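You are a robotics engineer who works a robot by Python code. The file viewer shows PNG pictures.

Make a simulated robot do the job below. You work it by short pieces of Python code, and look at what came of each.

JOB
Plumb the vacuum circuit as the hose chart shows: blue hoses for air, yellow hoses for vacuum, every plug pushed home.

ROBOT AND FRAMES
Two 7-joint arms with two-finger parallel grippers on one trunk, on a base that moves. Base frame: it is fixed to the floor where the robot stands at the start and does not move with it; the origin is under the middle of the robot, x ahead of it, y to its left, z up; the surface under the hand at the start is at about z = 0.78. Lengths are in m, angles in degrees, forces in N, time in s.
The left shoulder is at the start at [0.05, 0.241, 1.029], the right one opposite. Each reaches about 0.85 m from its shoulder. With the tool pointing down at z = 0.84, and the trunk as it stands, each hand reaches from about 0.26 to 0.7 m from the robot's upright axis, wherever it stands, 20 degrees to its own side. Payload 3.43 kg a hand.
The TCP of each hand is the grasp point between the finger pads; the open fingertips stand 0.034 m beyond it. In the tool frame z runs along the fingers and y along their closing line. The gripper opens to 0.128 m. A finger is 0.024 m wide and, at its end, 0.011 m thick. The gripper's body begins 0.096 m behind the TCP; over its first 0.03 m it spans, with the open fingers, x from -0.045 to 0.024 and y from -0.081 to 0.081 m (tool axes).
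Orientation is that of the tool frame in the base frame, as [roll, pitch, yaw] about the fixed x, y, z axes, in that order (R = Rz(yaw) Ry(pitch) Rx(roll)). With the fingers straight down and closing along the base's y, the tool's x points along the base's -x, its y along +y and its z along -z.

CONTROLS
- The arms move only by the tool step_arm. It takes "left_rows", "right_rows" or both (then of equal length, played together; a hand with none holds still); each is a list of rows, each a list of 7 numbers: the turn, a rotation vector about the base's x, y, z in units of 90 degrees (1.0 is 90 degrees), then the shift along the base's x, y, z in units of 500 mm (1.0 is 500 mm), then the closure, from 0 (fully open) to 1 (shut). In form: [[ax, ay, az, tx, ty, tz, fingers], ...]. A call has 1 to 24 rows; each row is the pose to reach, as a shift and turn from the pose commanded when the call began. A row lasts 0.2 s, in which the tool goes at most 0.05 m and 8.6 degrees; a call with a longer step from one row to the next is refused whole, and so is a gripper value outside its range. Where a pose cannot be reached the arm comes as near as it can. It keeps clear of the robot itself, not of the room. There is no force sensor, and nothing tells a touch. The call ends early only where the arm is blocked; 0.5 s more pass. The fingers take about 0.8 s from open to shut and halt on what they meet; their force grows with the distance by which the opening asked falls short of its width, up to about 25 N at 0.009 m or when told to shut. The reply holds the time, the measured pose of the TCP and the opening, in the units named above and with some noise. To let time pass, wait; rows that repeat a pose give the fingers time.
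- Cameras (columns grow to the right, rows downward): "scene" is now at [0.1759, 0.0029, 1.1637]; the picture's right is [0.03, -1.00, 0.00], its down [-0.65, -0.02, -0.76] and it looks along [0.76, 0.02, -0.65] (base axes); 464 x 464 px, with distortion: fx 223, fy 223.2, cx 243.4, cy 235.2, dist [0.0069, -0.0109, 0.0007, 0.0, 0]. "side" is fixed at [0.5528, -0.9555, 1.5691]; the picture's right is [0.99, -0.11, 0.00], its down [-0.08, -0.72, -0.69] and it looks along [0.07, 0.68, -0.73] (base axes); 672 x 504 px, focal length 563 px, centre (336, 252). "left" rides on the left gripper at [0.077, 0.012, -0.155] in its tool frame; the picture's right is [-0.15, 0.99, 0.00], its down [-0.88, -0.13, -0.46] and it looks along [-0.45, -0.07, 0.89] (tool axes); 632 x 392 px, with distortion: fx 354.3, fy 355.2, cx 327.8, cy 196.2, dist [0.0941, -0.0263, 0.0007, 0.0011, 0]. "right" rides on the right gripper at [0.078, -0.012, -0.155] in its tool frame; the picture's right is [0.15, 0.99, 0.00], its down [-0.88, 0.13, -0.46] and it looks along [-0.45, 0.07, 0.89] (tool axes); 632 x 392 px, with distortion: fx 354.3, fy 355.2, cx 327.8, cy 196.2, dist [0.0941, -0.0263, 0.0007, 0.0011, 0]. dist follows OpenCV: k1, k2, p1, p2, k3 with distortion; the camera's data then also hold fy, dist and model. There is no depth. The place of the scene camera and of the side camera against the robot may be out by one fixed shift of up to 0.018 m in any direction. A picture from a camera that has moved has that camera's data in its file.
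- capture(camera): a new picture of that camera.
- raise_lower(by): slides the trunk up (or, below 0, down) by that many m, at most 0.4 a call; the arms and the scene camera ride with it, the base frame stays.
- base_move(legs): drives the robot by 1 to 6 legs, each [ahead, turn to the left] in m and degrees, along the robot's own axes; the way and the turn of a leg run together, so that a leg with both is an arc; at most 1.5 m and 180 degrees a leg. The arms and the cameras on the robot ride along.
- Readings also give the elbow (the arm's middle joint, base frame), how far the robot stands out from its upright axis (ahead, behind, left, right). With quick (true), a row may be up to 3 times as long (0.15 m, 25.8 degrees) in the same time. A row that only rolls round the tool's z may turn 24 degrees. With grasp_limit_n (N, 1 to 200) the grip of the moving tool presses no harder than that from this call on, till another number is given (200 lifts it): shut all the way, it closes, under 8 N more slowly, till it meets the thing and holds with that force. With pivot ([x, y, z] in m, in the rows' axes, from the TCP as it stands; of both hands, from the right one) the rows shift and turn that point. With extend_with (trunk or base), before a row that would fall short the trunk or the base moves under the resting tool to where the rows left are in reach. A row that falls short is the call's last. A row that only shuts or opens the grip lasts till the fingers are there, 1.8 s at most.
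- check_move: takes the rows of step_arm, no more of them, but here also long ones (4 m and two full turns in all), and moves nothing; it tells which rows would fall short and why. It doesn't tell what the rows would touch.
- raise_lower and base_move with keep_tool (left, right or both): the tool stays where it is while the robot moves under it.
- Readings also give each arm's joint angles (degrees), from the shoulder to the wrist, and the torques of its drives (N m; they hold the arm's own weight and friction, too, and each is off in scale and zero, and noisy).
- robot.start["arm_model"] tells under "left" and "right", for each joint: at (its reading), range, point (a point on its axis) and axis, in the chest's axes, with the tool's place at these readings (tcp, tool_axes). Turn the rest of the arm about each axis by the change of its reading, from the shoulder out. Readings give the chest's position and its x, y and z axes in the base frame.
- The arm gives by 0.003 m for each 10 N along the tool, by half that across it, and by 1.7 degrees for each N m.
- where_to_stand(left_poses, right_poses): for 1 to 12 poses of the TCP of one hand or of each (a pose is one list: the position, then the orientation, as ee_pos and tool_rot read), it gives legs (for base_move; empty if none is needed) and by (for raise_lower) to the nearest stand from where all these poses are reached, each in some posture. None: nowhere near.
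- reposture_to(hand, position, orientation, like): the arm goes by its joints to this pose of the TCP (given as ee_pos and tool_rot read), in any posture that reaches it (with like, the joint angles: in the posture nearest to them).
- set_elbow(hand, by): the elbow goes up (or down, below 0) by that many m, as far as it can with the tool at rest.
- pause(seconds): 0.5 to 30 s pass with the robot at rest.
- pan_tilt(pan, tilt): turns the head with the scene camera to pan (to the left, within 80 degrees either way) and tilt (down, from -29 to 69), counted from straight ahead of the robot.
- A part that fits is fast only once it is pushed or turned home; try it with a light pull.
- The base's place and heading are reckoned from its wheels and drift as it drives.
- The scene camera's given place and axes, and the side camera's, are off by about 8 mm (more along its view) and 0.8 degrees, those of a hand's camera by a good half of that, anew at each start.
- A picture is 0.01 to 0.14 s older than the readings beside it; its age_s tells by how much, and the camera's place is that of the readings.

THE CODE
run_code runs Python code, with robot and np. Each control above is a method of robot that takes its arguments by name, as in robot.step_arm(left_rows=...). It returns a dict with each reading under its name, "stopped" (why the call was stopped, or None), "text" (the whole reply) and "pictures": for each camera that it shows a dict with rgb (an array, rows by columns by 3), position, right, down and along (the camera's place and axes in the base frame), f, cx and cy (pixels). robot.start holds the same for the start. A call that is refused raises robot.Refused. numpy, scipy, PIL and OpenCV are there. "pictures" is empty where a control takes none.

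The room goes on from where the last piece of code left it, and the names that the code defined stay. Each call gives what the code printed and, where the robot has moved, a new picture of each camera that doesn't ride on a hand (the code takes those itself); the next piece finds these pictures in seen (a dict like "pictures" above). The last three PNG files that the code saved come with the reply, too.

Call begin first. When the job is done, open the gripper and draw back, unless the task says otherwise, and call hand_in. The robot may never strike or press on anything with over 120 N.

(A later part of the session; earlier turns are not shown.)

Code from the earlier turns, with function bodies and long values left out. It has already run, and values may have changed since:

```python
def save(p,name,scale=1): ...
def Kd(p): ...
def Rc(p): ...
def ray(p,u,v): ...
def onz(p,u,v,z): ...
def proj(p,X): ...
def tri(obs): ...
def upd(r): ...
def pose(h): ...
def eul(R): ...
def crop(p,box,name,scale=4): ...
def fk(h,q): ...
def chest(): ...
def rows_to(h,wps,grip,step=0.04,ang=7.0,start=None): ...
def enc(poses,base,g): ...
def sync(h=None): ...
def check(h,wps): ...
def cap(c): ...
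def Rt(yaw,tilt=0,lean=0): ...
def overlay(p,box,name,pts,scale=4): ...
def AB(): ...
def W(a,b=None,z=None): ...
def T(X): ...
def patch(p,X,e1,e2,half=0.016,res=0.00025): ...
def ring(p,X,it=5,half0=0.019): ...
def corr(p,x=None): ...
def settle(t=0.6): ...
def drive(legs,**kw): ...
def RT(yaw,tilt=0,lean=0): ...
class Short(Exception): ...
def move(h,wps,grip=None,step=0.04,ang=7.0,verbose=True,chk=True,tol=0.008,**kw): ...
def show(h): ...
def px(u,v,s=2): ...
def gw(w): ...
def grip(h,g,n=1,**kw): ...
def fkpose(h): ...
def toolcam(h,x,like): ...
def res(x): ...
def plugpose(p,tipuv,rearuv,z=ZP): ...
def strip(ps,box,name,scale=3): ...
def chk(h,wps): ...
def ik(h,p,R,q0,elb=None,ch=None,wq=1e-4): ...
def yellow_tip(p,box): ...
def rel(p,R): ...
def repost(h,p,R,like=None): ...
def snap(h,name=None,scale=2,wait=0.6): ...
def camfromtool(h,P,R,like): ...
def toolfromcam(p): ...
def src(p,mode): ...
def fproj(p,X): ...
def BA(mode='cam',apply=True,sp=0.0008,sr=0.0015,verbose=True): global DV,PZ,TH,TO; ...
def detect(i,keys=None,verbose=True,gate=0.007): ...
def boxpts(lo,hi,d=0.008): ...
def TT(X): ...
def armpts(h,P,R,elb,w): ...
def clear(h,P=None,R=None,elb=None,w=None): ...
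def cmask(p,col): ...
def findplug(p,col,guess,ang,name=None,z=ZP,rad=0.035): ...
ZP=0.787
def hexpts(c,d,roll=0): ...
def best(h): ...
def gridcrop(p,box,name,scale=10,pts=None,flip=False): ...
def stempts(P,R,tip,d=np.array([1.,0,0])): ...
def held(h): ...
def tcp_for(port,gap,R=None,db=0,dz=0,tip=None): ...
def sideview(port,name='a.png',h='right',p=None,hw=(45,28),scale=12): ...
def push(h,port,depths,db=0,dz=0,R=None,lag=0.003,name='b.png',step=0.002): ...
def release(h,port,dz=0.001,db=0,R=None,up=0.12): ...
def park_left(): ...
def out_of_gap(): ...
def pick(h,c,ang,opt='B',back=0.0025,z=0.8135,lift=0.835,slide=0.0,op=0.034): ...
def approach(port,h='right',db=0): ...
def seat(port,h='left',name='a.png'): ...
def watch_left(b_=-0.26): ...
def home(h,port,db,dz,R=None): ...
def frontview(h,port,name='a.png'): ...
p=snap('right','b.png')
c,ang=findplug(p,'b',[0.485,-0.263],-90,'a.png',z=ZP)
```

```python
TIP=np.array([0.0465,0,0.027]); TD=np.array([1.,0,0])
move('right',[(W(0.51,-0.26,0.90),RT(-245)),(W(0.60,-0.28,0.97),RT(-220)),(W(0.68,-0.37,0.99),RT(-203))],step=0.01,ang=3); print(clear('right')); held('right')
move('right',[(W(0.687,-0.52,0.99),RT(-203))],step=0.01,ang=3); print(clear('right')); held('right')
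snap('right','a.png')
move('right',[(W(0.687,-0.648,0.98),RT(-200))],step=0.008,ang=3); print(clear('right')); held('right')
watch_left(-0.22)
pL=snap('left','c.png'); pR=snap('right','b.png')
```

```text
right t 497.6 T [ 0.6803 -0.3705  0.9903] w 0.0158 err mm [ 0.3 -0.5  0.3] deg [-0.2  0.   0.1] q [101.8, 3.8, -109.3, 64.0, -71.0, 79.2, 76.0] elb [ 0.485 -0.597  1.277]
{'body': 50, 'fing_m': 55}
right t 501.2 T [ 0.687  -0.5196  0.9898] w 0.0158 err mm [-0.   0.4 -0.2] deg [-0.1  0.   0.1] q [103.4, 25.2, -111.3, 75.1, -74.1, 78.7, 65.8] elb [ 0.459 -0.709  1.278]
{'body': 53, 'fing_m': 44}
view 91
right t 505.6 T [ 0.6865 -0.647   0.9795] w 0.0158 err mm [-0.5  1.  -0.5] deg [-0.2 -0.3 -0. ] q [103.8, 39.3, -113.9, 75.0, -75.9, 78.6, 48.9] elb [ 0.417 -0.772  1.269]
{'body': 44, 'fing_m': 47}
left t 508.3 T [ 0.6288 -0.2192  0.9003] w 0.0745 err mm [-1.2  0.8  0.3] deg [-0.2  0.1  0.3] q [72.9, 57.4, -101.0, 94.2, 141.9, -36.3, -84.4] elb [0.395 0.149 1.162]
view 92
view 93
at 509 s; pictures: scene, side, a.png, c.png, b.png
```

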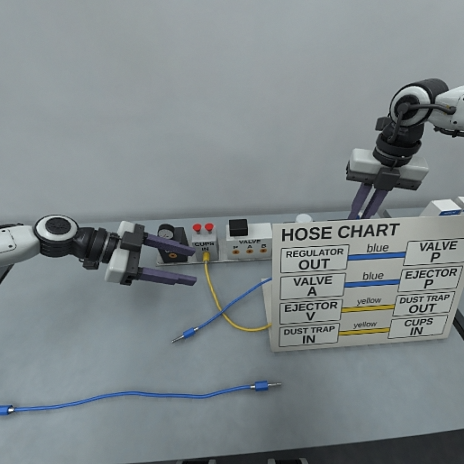

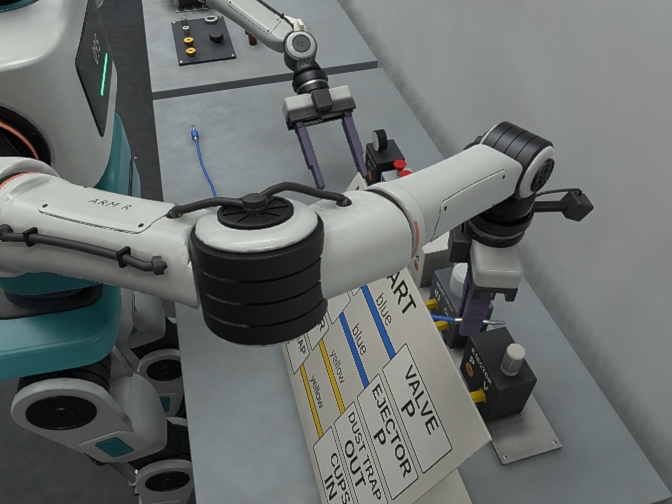

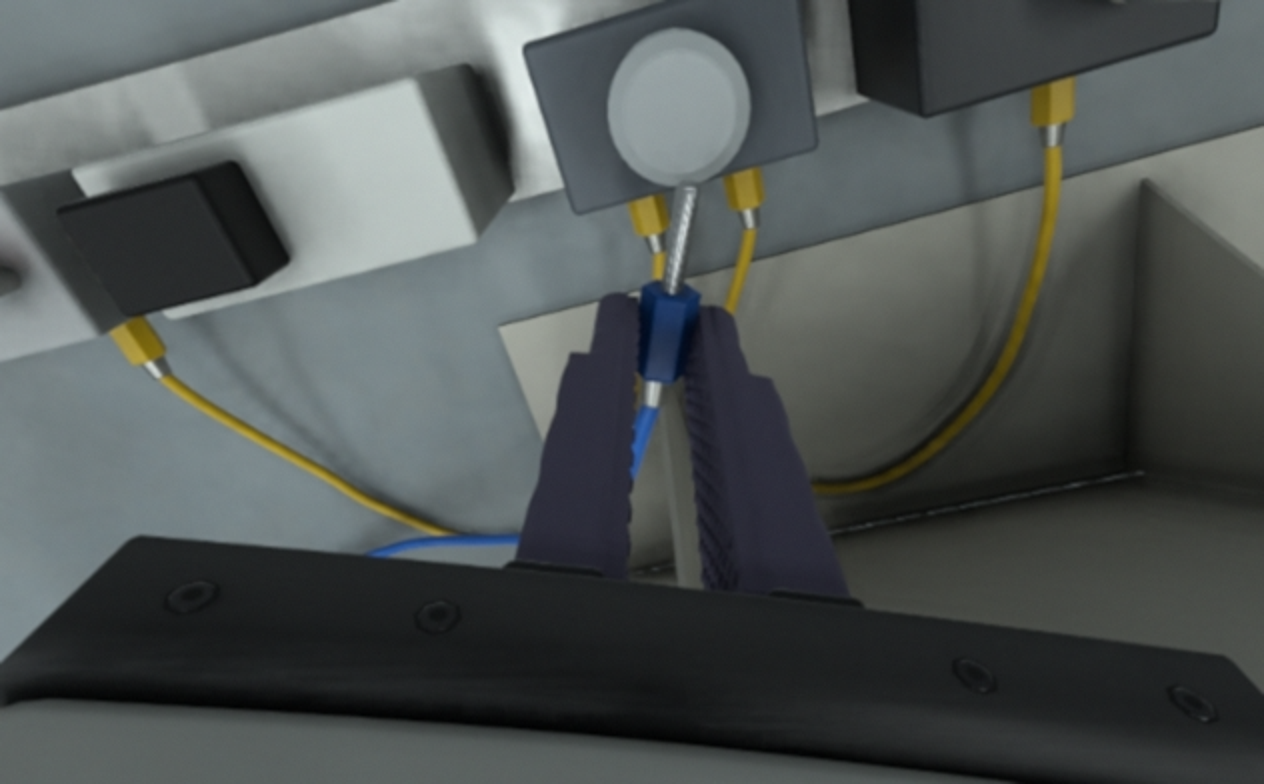

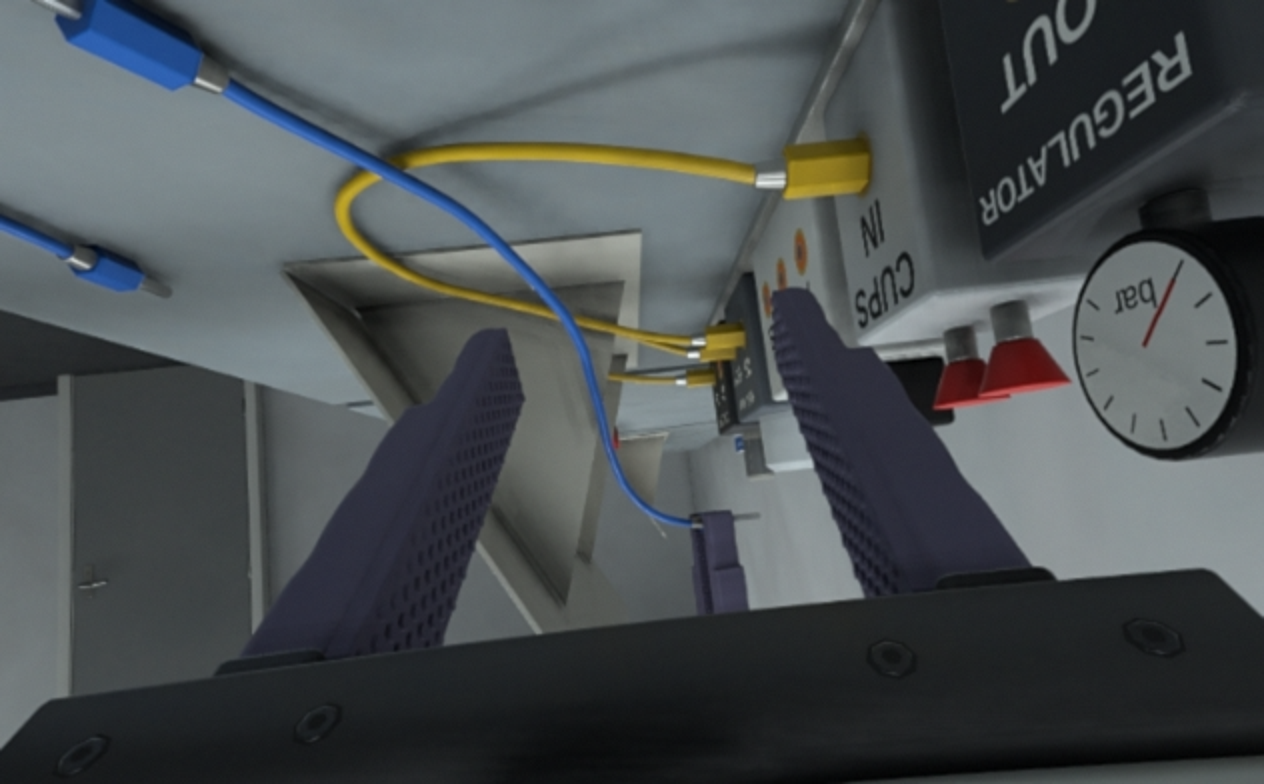

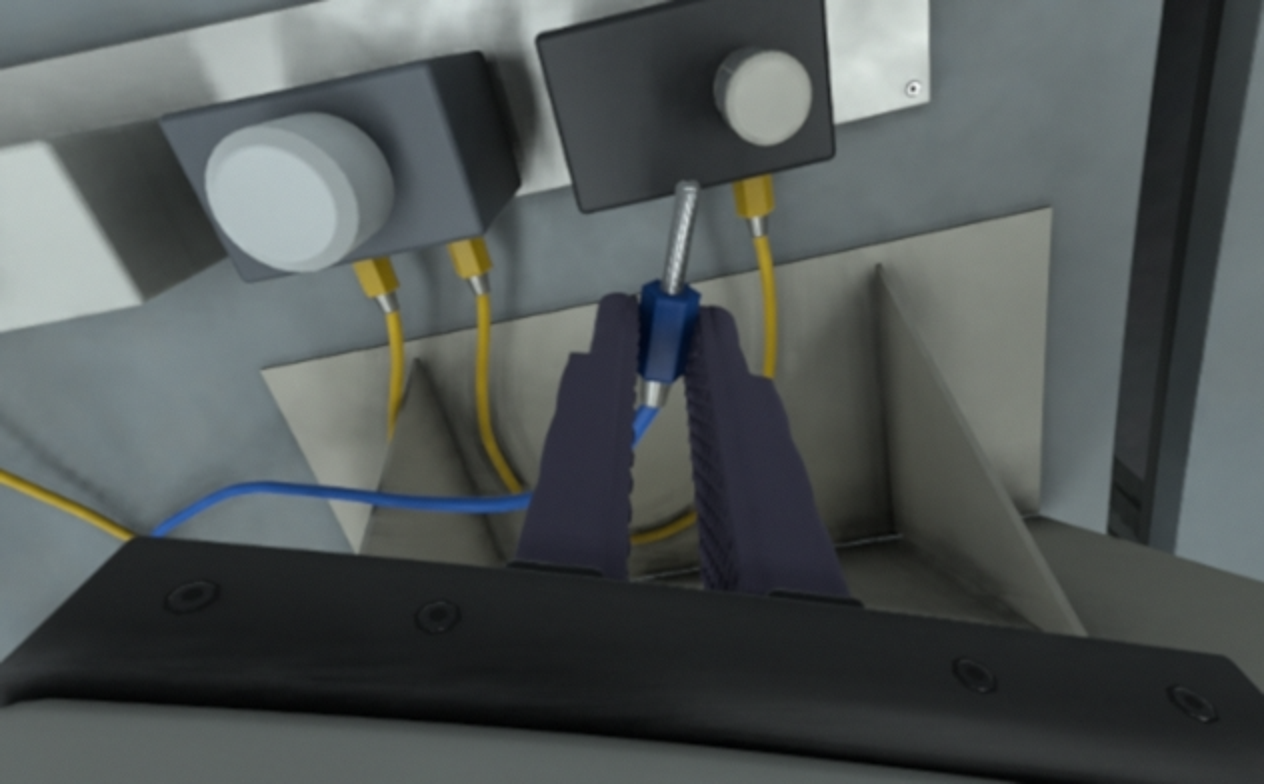

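```python
move('left',[(W(0.63,-0.25,0.925),RT(-84,52))],step=0.03)
move('right',[tcp_for('eP',-0.008,RT(-188,5),dz=0.115)],step=0.008,ang=3)
approach('eP')
pL=snap('left','c.png'); pR=snap('right','b.png'); sideview('eP',p=pL)
```

```text
left t 510.2 T [ 0.6272 -0.2515  0.926 ] w 0.0745 err mm [-2.8 -1.5  1. ] deg [ 0.  -0.2 -0. ] q [81.4, 54.3, -105.9, 98.9, 133.7, -33.2, -70.4] elb [0.416 0.136 1.185]
right t 511.5 T [ 0.6772 -0.642   0.9713] w 0.0158 err mm [1.7 0.4 1.2] deg [-0.1 -0.   0.2] q [101.2, 37.4, -112.6, 71.2, -73.4, 82.4, 34.9] elb [ 0.429 -0.763  1.265]
right t 513.7 T [ 0.6616 -0.649   0.9159] w 0.0158 err mm [-0.  -0.6 -0. ] deg [-0.1  0.2  0.1] q [95.7, 38.6, -113.6, 72.8, -76.5, 77.8, 27.7] elb [ 0.428 -0.77   1.241]
{'neck': 41, 'body': 22, 'fing_m': 41}
right t 515.3 T [ 0.6616 -0.6489  0.8745] w 0.0158 err mm [ 1.1 -0.5  0.1] deg [-0.2  0.1 -0. ] q [91.6, 38.7, -114.4, 73.4, -79.6, 71.8, 29.0] elb [ 0.426 -0.769  1.218]
{'fore': 48, 'wrist': 48, 'neck': 26, 'body': 27, 'fing_m': 37}
right t 516.7 T [ 0.6613 -0.6488  0.8508] w 0.0158 err mm [ 0.8 -0.3 -0.4] deg [-0.1  0.3  0.2] q [90.9, 40.1, -117.1, 77.1, -82.8, 64.7, 31.8] elb [ 0.422 -0.778  1.215]
{'fore': 24, 'wrist': 21, 'neck': 15, 'body': 31, 'body_m': 49, 'fing_m': 37}
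view 94
view 95
tip-port mm [-3.4 -0.2 -1.2]
at 518 s; pictures: scene, side, c.png, b.png, a.png
```

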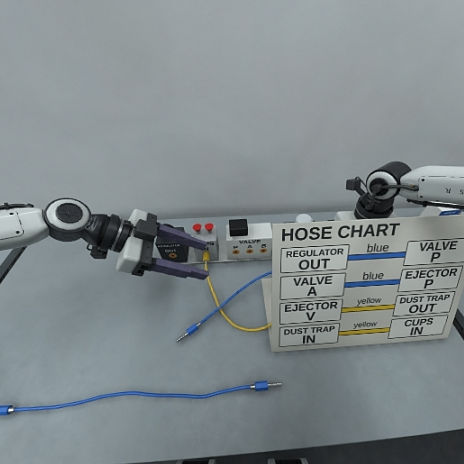

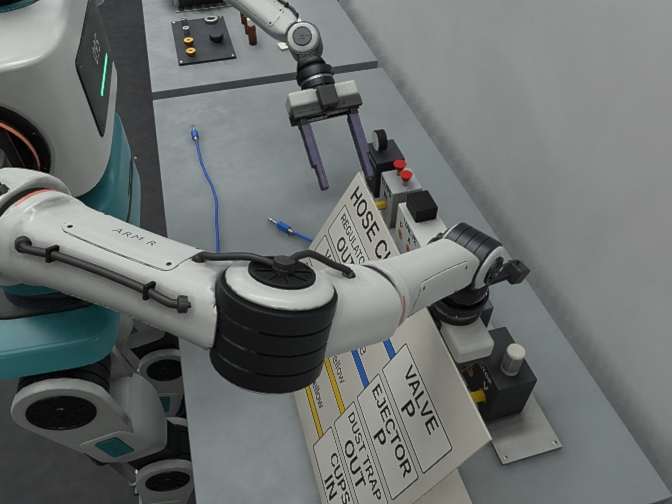

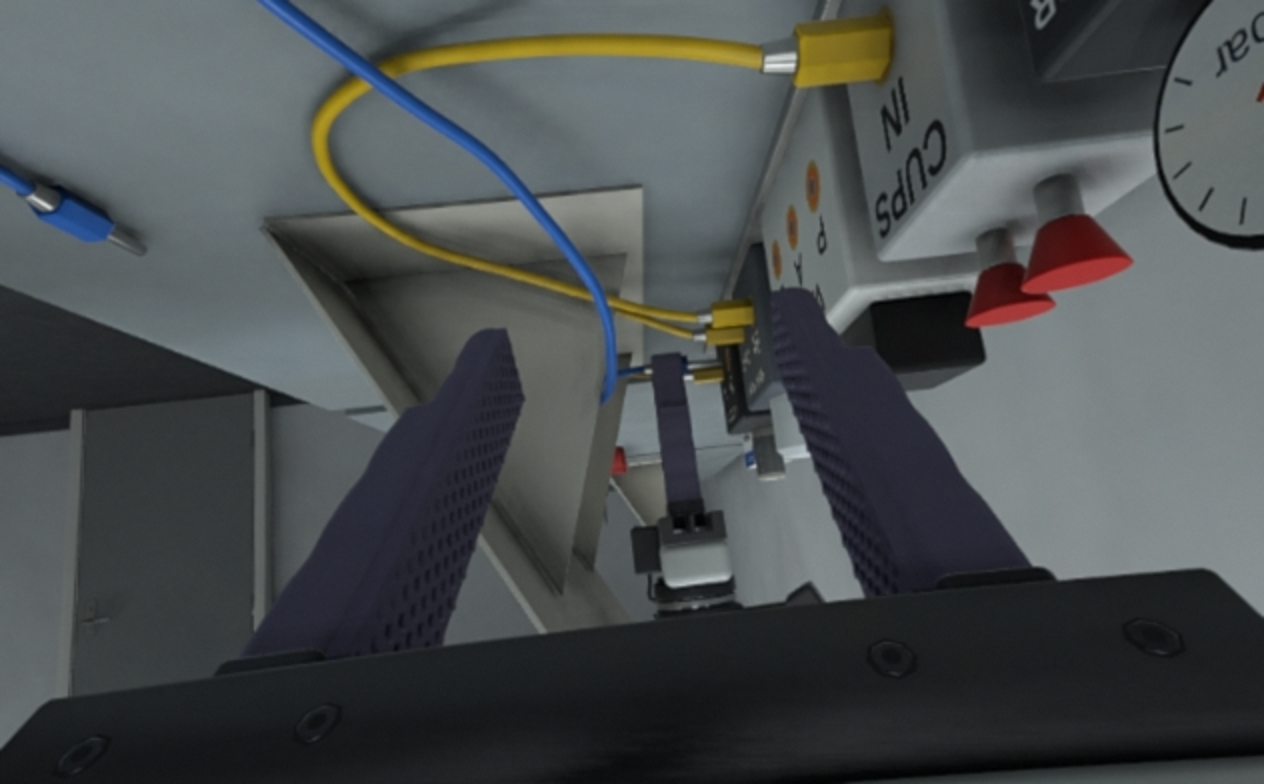

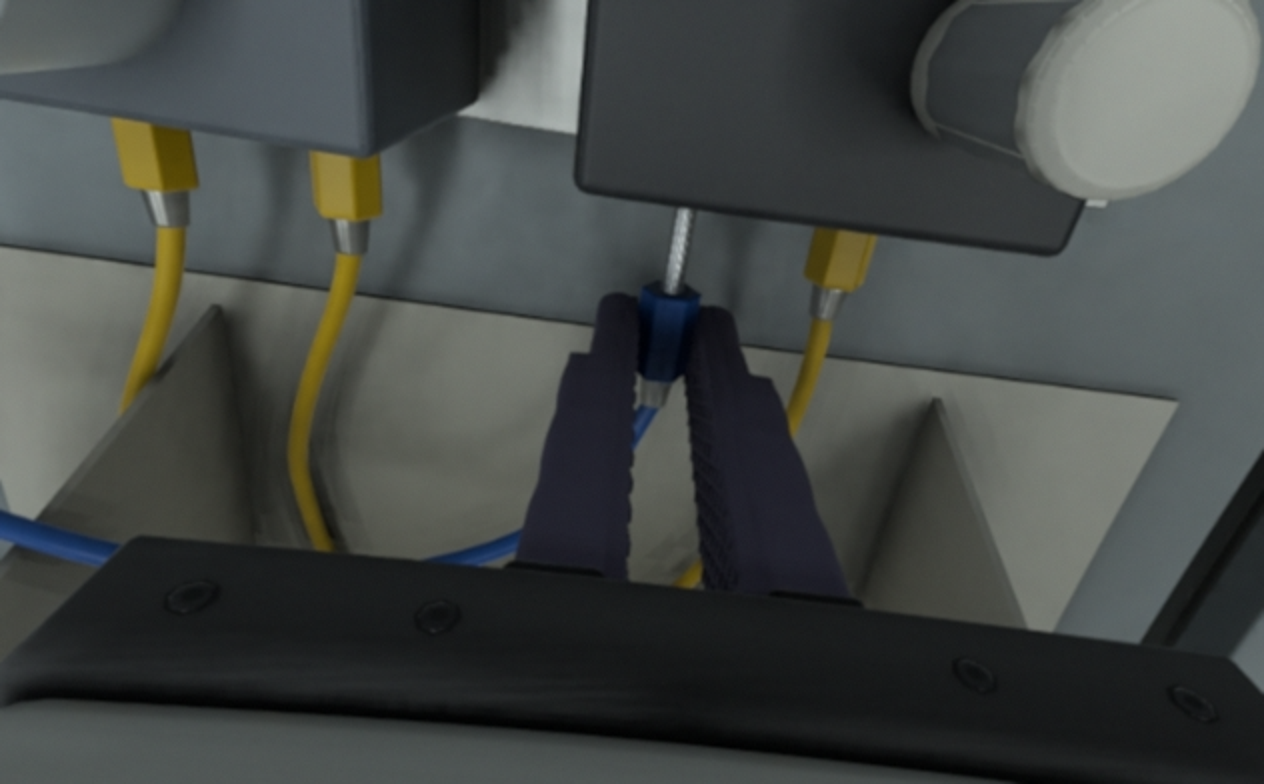

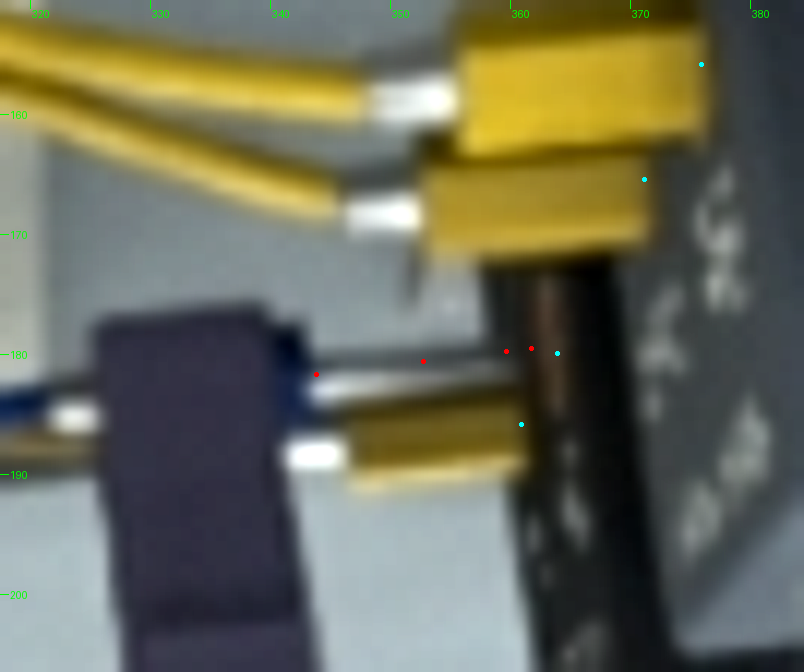

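```python
pc=corr(pR)
l=T(onz(pc,*px(573,190),0.877)); r_=T(onz(pc,*px(1066,256),0.877)); st=T(onz(pc,*px(683,214),0.824)); o=T(onz(pc,*px(827,304),0.824)); print(l,r_,st,o,'stem - (centre+22mm)',(st[1]-((l[1]+r_[1])/2+0.022))*1000, (st[1]-o[1]-0.044)*1000)
db=float(np.clip(-(st[1]-((l[1]+r_[1])/2+0.022)),-0.002,0.002)); dz=0.0
push('right','eP',[-0.001,0.002,0.005,0.008,0.012,0.016],db=db,dz=dz)
```

```text
[ 0.7117 -0.625   0.877 ] [ 0.7119 -0.7196  0.877 ] [ 0.698  -0.6501  0.824 ] [ 0.6788 -0.6941  0.824 ] stem - (centre+22mm) 0.17863039034105022 -0.0931064902754547
aim -1 at 0.2 err [ 1.2 -0.6 -1.4] rot [-0.2  0.3  0.1] w 0.0158 F~ 0.4 [-0.06, -0.09, 0.14]
aim 2 at 2.9 err [ 0.9 -0.4 -0.6] rot [-0.1 -0.2  0.2] w 0.0158 F~ 1.2 [-0.3, -0.07, 0.11]
aim 5 at 4.6 err [-0.4  0.  -1. ] rot [0.  0.2 0.3] w 0.0158 F~ 2.4 [-0.57, -0.26, 0.09]
aim 8 at 9.0 err [ 1.  -0.1 -1.6] rot [-0.   0.1  0.2] w 0.0158 F~ 2.2 [-0.46, -0.33, 0.12]
aim 12 at 11.2 err [-0.8  0.4 -1.8] rot [-0.   0.3  0.2] w 0.0158 F~ 2.6 [-0.55, -0.41, 0.05]
aim 16 at 16.3 err [ 0.3  1.  -1.9] rot [0.1 0.1 0.4] w 0.0158 F~ 3.6 [-0.74, -0.58, 0.19]
at 522 s; pictures: scene, side, b.png
```

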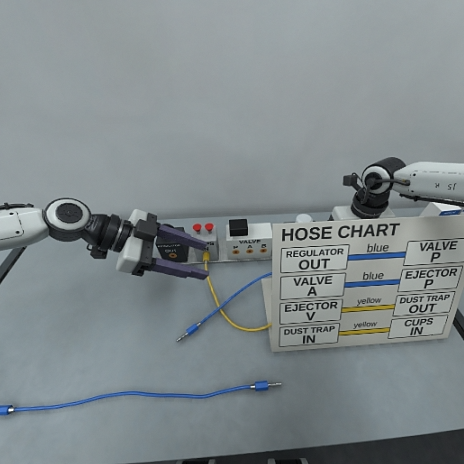

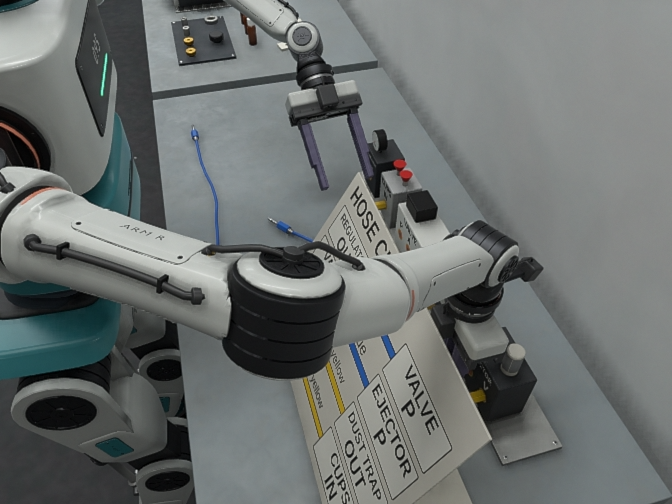

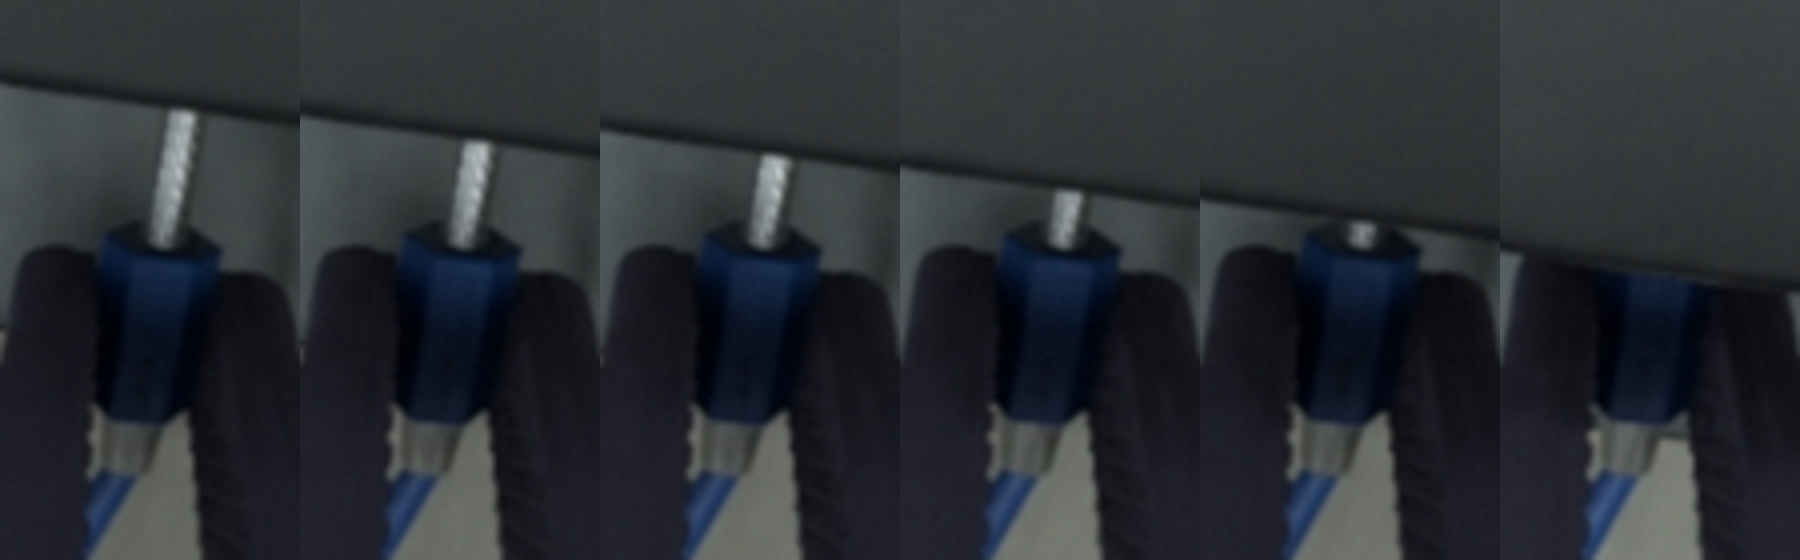

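```python
db=0.0004; dz=-0.0005
home('right','eP',db,dz)
release('right','eP',dz=dz)
seat('eP'); snap('right','b.png')
```

```text
aim 20 at 17.9 err [-2.1 -0.8  0.1] rot [-0.1  0.3  0.2] w 0.0158 F~ 5.2 [-0.77, -1.13, 0.05]
aim 24 at 21.0 err [-3.  -0.4  0.3] rot [-0.1  0.6  0.2] w 0.0158 F~ 9.9 [-1.31, -2.25, 0.11]
aim 27 at 24.8 err [-2.2 -0.9 -0.3] rot [-0.2  0.5  0.2] w 0.0158 F~ 9.1 [-1.21, -2.08, 0.13]
aim 30 at 27.7 err [-2.3 -0.8 -0.1] rot [-0.2  0.6  0.2] w 0.0158 F~ 8.9 [-1.21, -2.01, 0.14]
aim 33 at 30.8 err [-2.2 -0.5 -0. ] rot [-0.2  0.5  0.3] w 0.0158 F~ 9.4 [-1.37, -2.06, 0.15]
aim 36 at 30.8 err [-5.2 -0.4  0.3] rot [-0.2  0.8  0.2] w 0.0158 F~ 13.7 [-1.83, -3.11, 0.09]
aim 38 at 30.3 err [-7.7 -0.3  0.6] rot [-0.3  1.   0.3] w 0.0158 F~ 16.2 [-2.02, -3.75, 0.07]
aim 40 at 30.8 err [-9.2 -0.2  0.9] rot [-0.3  1.2  0.3] w 0.0158 F~ 19.4 [-2.32, -4.53, 0.04]
halt
aim 31 at 30.7 err [-0.  -0.2  1. ] rot [-0.2  0.5  0.2] w 0.0158 F~ 5.3 [-0.78, -1.16, 0.15]
aim 27 at 30.4 err [ 3.8 -0.2 -0. ] rot [-0.2 -0.1  0.1] w 0.0158 F~ 1.8 [0.29, 0.38, 0.12]
aim 37 at 30.4 err [-6.4 -0.3  0.6] rot [-0.2  0.8  0.3] w 0.0158 F~ 12.1 [-1.48, -2.82, 0.04]
aim 31 at 30.8 err [-0.5 -1.1  0. ] rot [-0.2  0.4  0.2] w 0.0158 F~ 4.1 [-0.54, -0.93, 0.14]
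right t 532.0 T [ 0.6961 -0.6484  0.8509] w 0.0276 err mm [ 0.4 -0.3  0.2] deg [-0.1 -0.1  0.2] q [88.3, 34.6, -114.5, 65.5, -80.3, 66.3, 25.9] elb [ 0.441 -0.752  1.204]
right t 535.3 T [ 0.6833 -0.6499  0.9731] w 0.0276 err mm [-1.2 -1.5  2.4] deg [-0.1 -0.2  0.2] q [102.4, 40.2, -113.2, 75.6, -77.0, 77.9, 28.9] elb [ 0.415 -0.774  1.263]
{'body': 40, 'fing_m': 39}
view 96
view 97
at 537 s; pictures: scene, side, a.png, b.png
```

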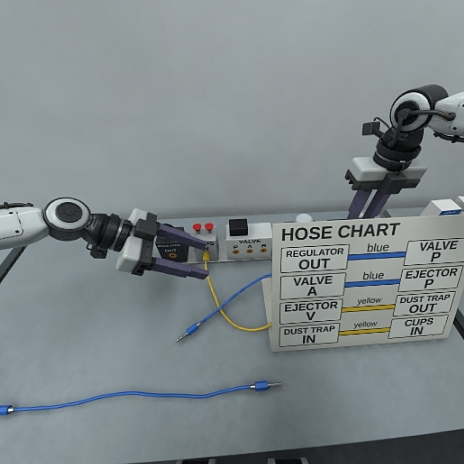

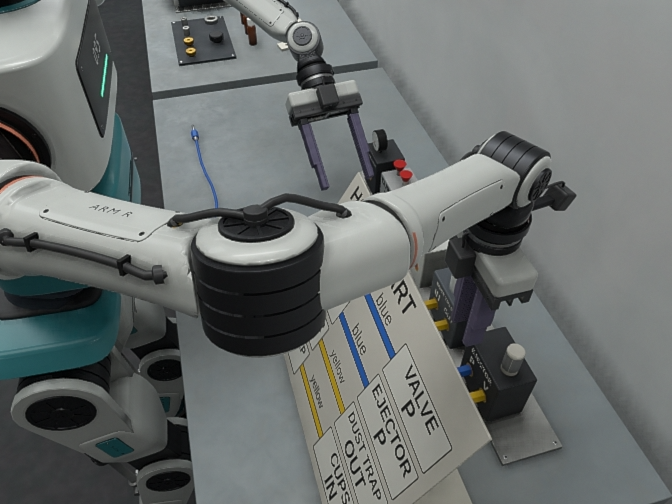

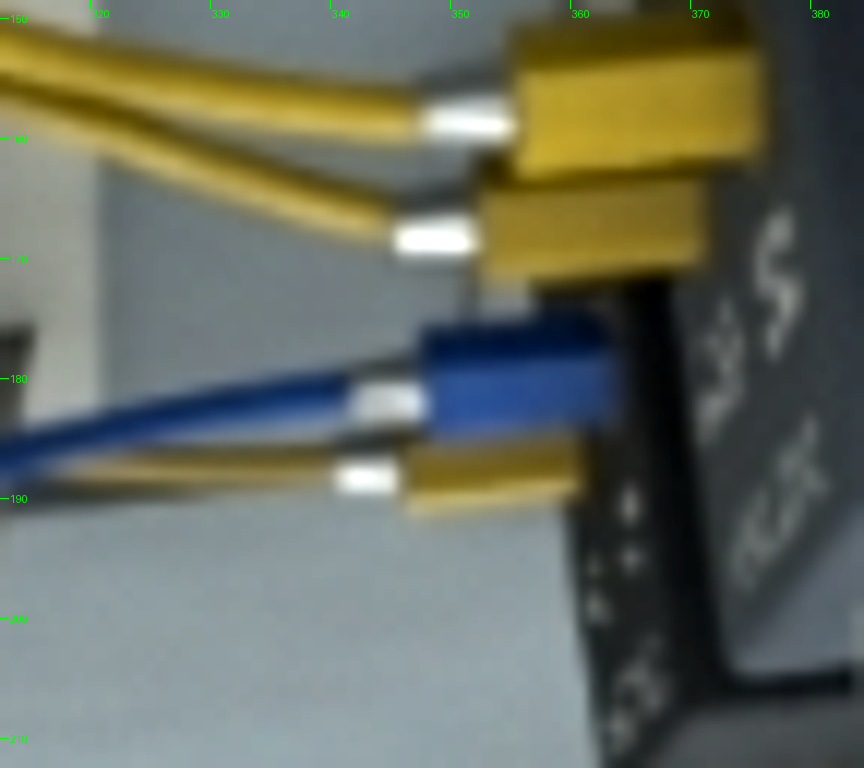

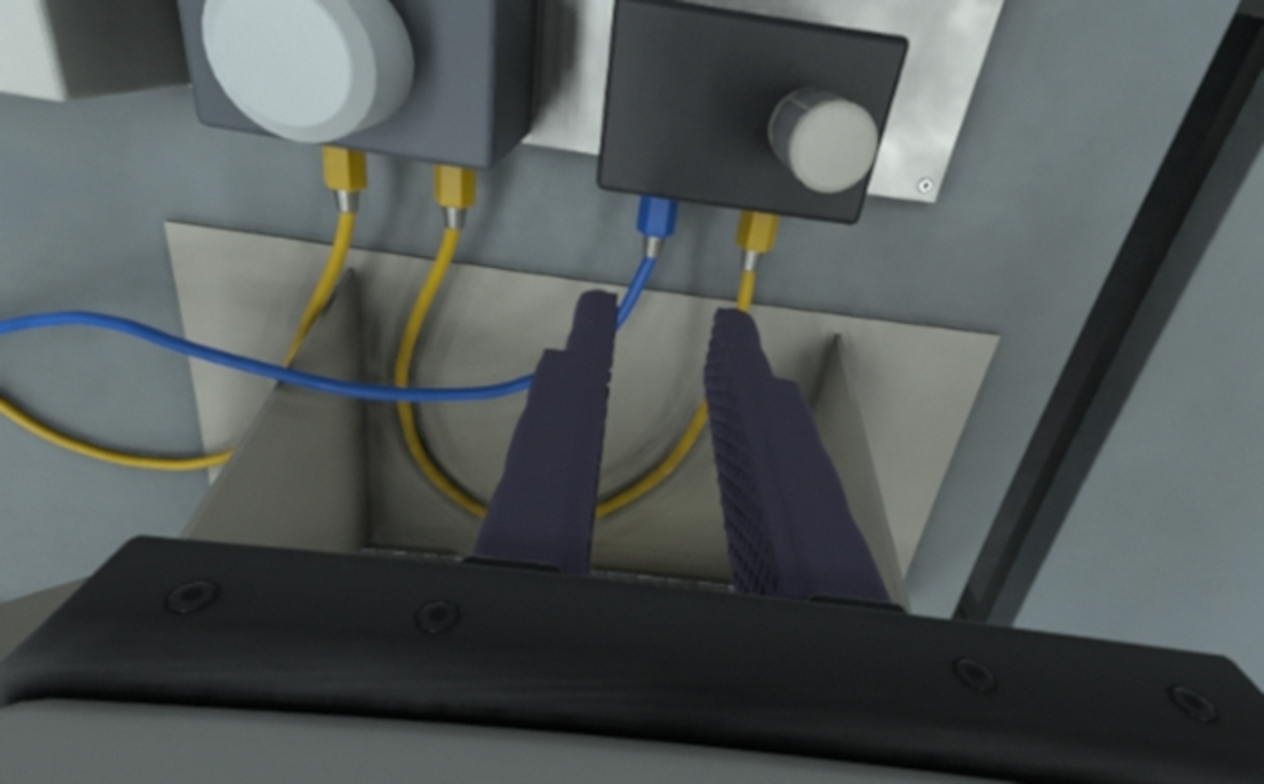

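```python
park_left(); out_of_gap()
move('right',[(W(0.58,-0.27,0.98),RT(-110)),(W(0.51,-0.225,0.885),RT(-48))],grip=gw(0.045)); print(clear('right'))
p=snap('right','b.png'); c,ang=findplug(p,'b',[0.505,-0.225],135,'a.png',z=ZP)
move('left',[(W(0.50,-0.02,0.90),RT(-85,50))],step=0.03); pL=snap('left','c.png')
```

```text
left t 539.3 T [0.5396 0.0403 0.981 ] w 0.0745 err mm [-0.4  0.3  1. ] deg [-0.1  0.  -0.1] q [92.6, 97.1, -98.2, 110.1, 113.7, -68.2, -60.1] elb [0.209 0.216 1.21 ]
right t 542.0 T [ 0.6817 -0.3612  0.9893] w 0.0276 err mm [ 1.7 -1.2 -0.7] deg [-0.2 -0.1  0.2] q [101.0, 2.4, -108.1, 62.3, -72.0, 80.0, 53.4] elb [ 0.488 -0.589  1.273]
{'fing_m': 56}
right t 546.3 T [ 0.511  -0.2263  0.8854] w 0.0443 err mm [ 1.  -1.3  0.4] deg [0.1 0.2 0.1] q [89.4, -11.5, -107.4, 81.1, -87.7, 72.8, -43.1] elb [ 0.491 -0.514  1.212]
{}
view 98
plug [ 0.514  -0.2369  0.787 ] ang 125.7
left t 548.2 T [ 0.4994 -0.0182  0.8995] w 0.0745 err mm [-0.6  1.8 -0.5] deg [-0.1  0.  -0.1] q [82.6, 91.6, -114.6, 103.0, 142.8, -55.0, -103.8] elb [0.234 0.213 1.206]
view 99
at 549 s; pictures: scene, side, b.png, a.png, c.png
```

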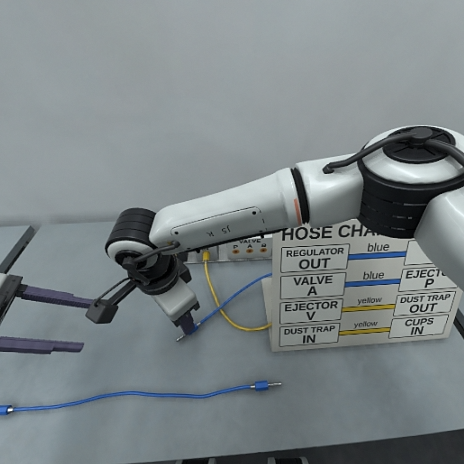

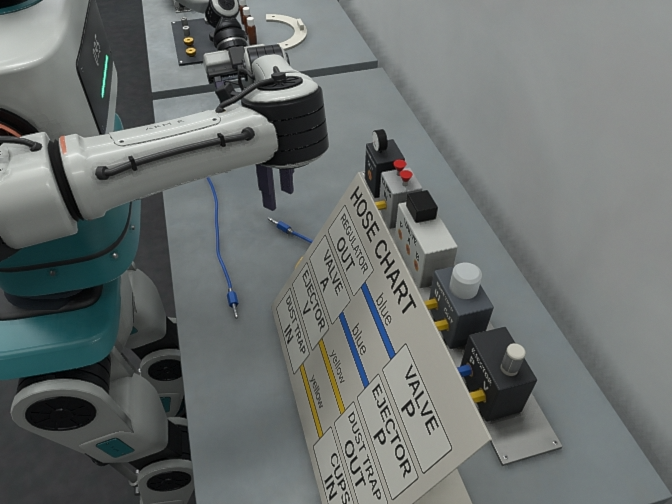

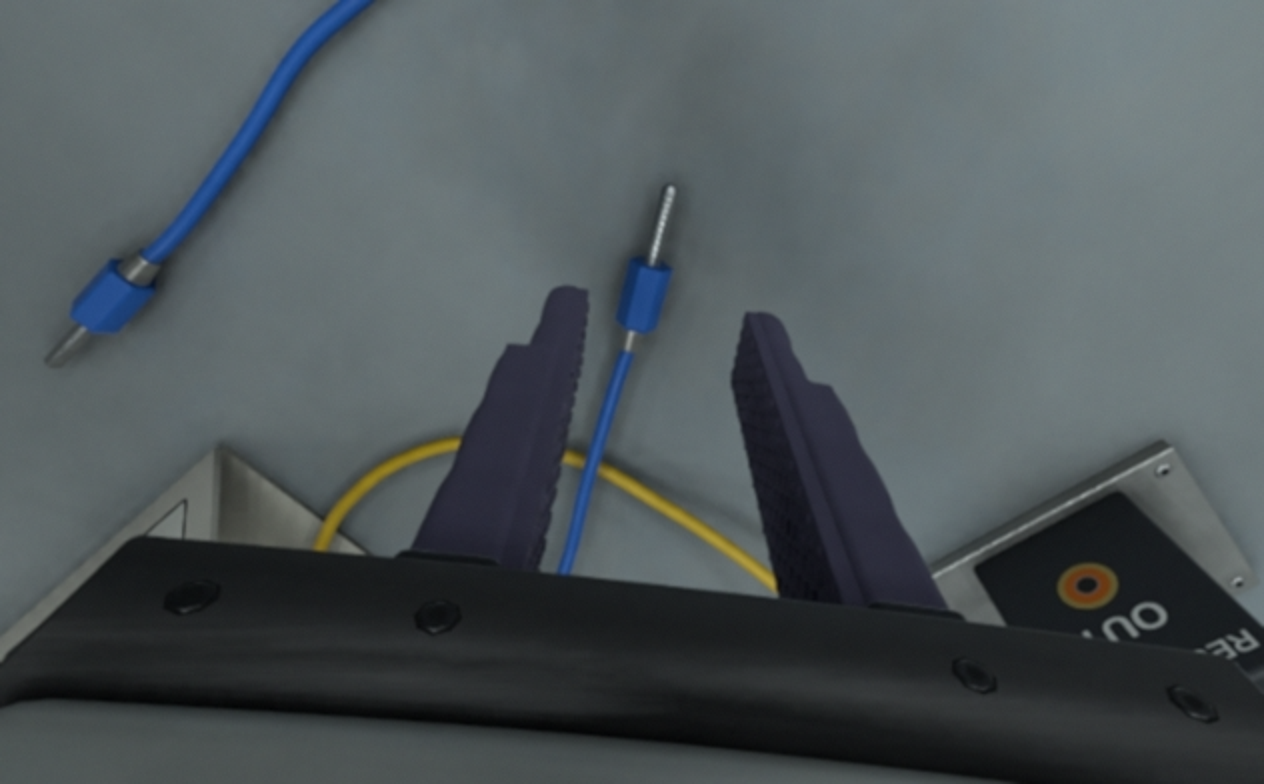

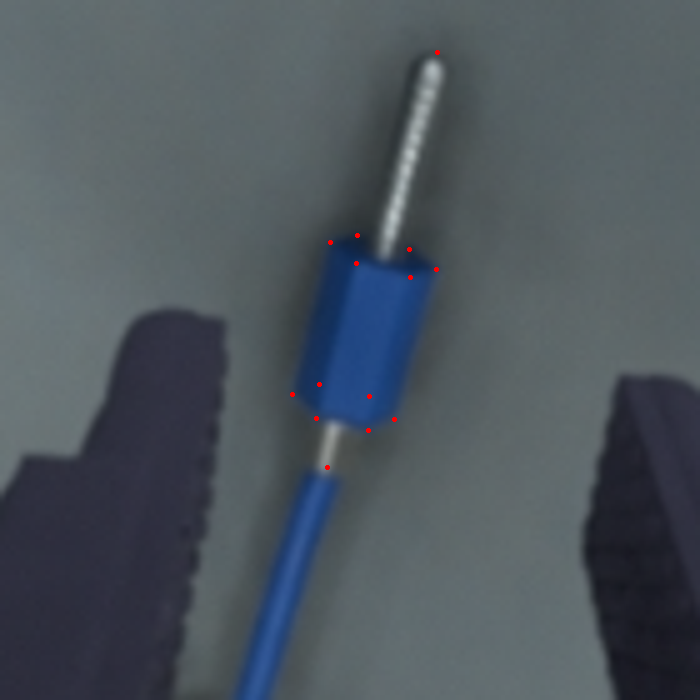

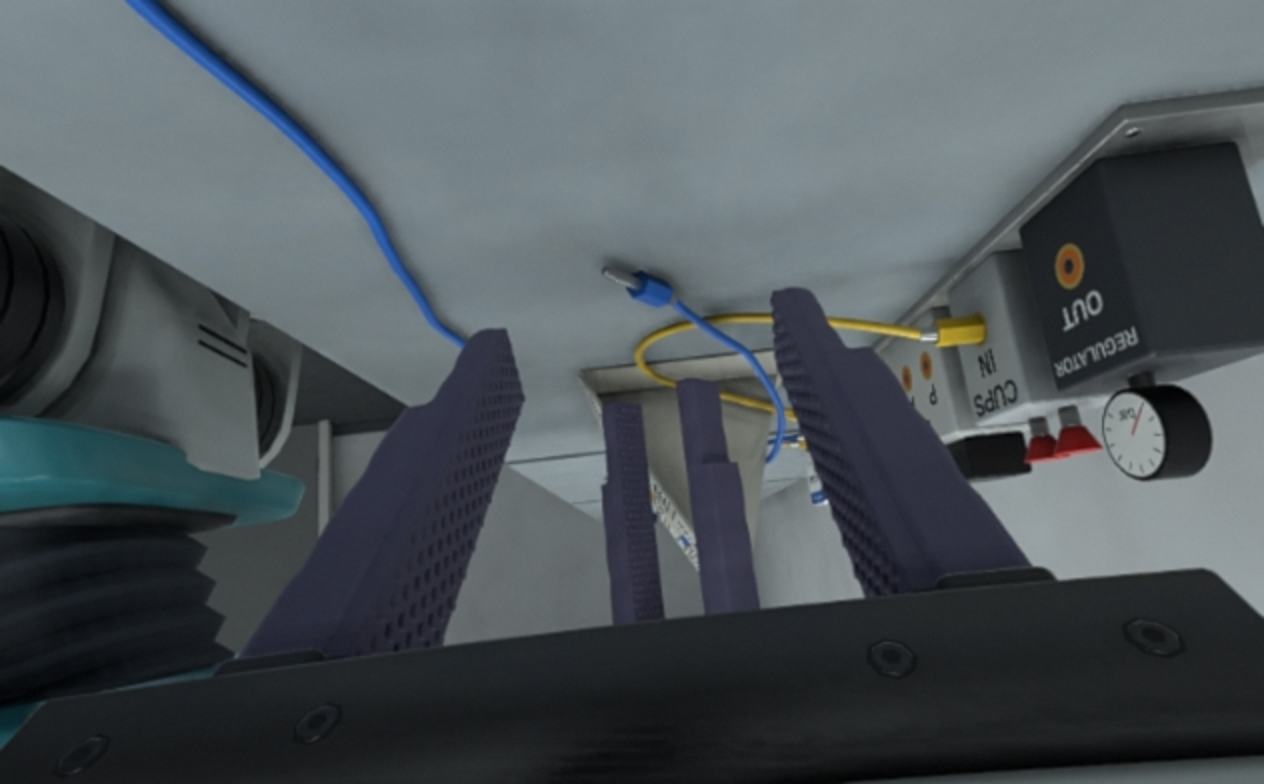

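```python
for n,(a_,b_) in {'tip':((671,186),(603,270)),'mid':((644,295),(650,290)),'fer':((626,351),(677,304))}.items():
    X,e=tri([(corr(p),*px(*a_)),(corr(pL),*px(*b_))]); print(n,T(X),e)
gridcrop(pL,(290,120,350,165),'a.png',14,{'s':hexpts(W(c),W(np.cos(np.radians(ang)),np.sin(np.radians(ang)),0)-W(0,0,0))})
```

```text
tip [ 0.4893 -0.2033  0.7847] [array([-0.5, -0.8]), array([0.6, 0.1])]
mid [ 0.5141 -0.2368  0.7858] [array([-0.3, -0.6]), array([0.4, 0.1])]
fer [ 0.5285 -0.2569  0.7883] [array([1. , 1.3]), array([-1. , -0.2])]
at 549 s; pictures: a.png
```

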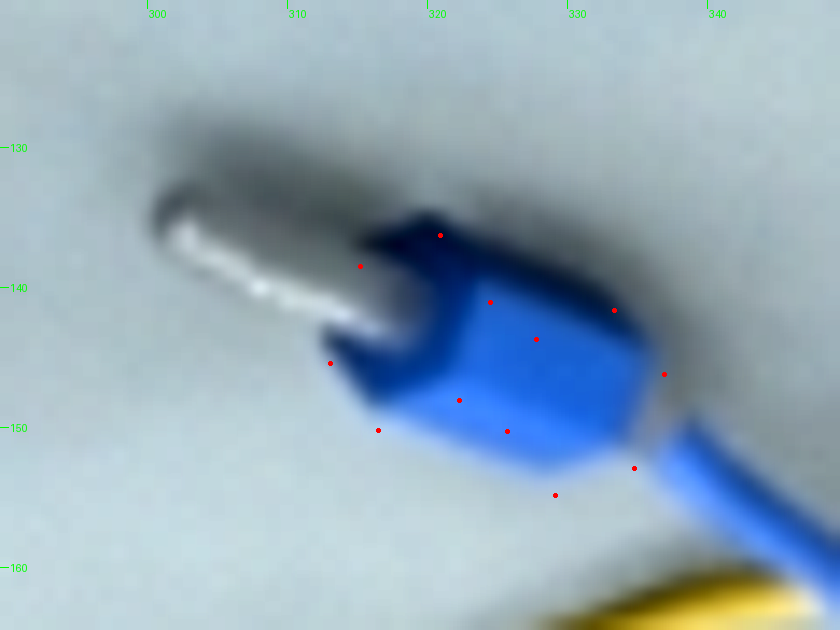

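```python
move('left',[(W(0.52,0.04,0.95),RT(-80,40))],step=0.03)
pick('right',c,ang,back=0.003,op=0.034)
move('right',[(W(0.53,-0.25,0.90),RT(-62)),(W(0.60,-0.29,0.93),RT(-105)),(W(0.65,-0.33,0.93),RT(-150))],step=0.008,ang=3); print(clear('right')); held('right')
snap('right','b.png')
```

```text
left t 549.9 T [0.522  0.0416 0.9496] w 0.0745 err mm [ 2.   1.6 -0.4] deg [-0.   0.   0.3] q [87.0, 97.0, -103.4, 102.3, 128.7, -65.6, -86.1] elb [0.208 0.214 1.214]
{}
err [ 1.8464 -1.7648  0.9161]
right t 553.2 T [ 0.5164 -0.2397  0.8156] w 0.0335 err mm [ 1.8 -1.4  2.1] deg [-0.1  0.1  0.3] q [84.0, -11.7, -114.6, 77.4, -90.7, 65.9, -38.6] elb [ 0.485 -0.513  1.175]
view 100
right t 554.0 T [ 0.5164 -0.2397  0.8155] w 0.0158 err mm [ 1.8 -1.4  2. ] deg [-0.1  0.1  0.3] q [84.0, -11.7, -114.7, 77.4, -90.7, 65.9, -38.6] elb [ 0.485 -0.513  1.175]
view 101
right t 555.7 T [ 0.5156 -0.2396  0.8352] w 0.0158 err mm [ 1.  -1.3  0.2] deg [-0.1  0.1  0.3] q [86.3, -11.1, -112.8, 79.3, -89.4, 67.6, -38.1] elb [ 0.486 -0.515  1.185]
view 102
{}
right t 564.2 T [ 0.6503 -0.33    0.9316] w 0.0157 err mm [0.3 0.  1.6] deg [0.  0.3 0.2] q [95.7, 0.4, -108.4, 67.1, -77.1, 75.6, 30.8] elb [ 0.493 -0.577  1.24 ]
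{'body': 50, 'fing_m': 44}
view 103
at 565 s; pictures: scene, side, a.png, b.png
```

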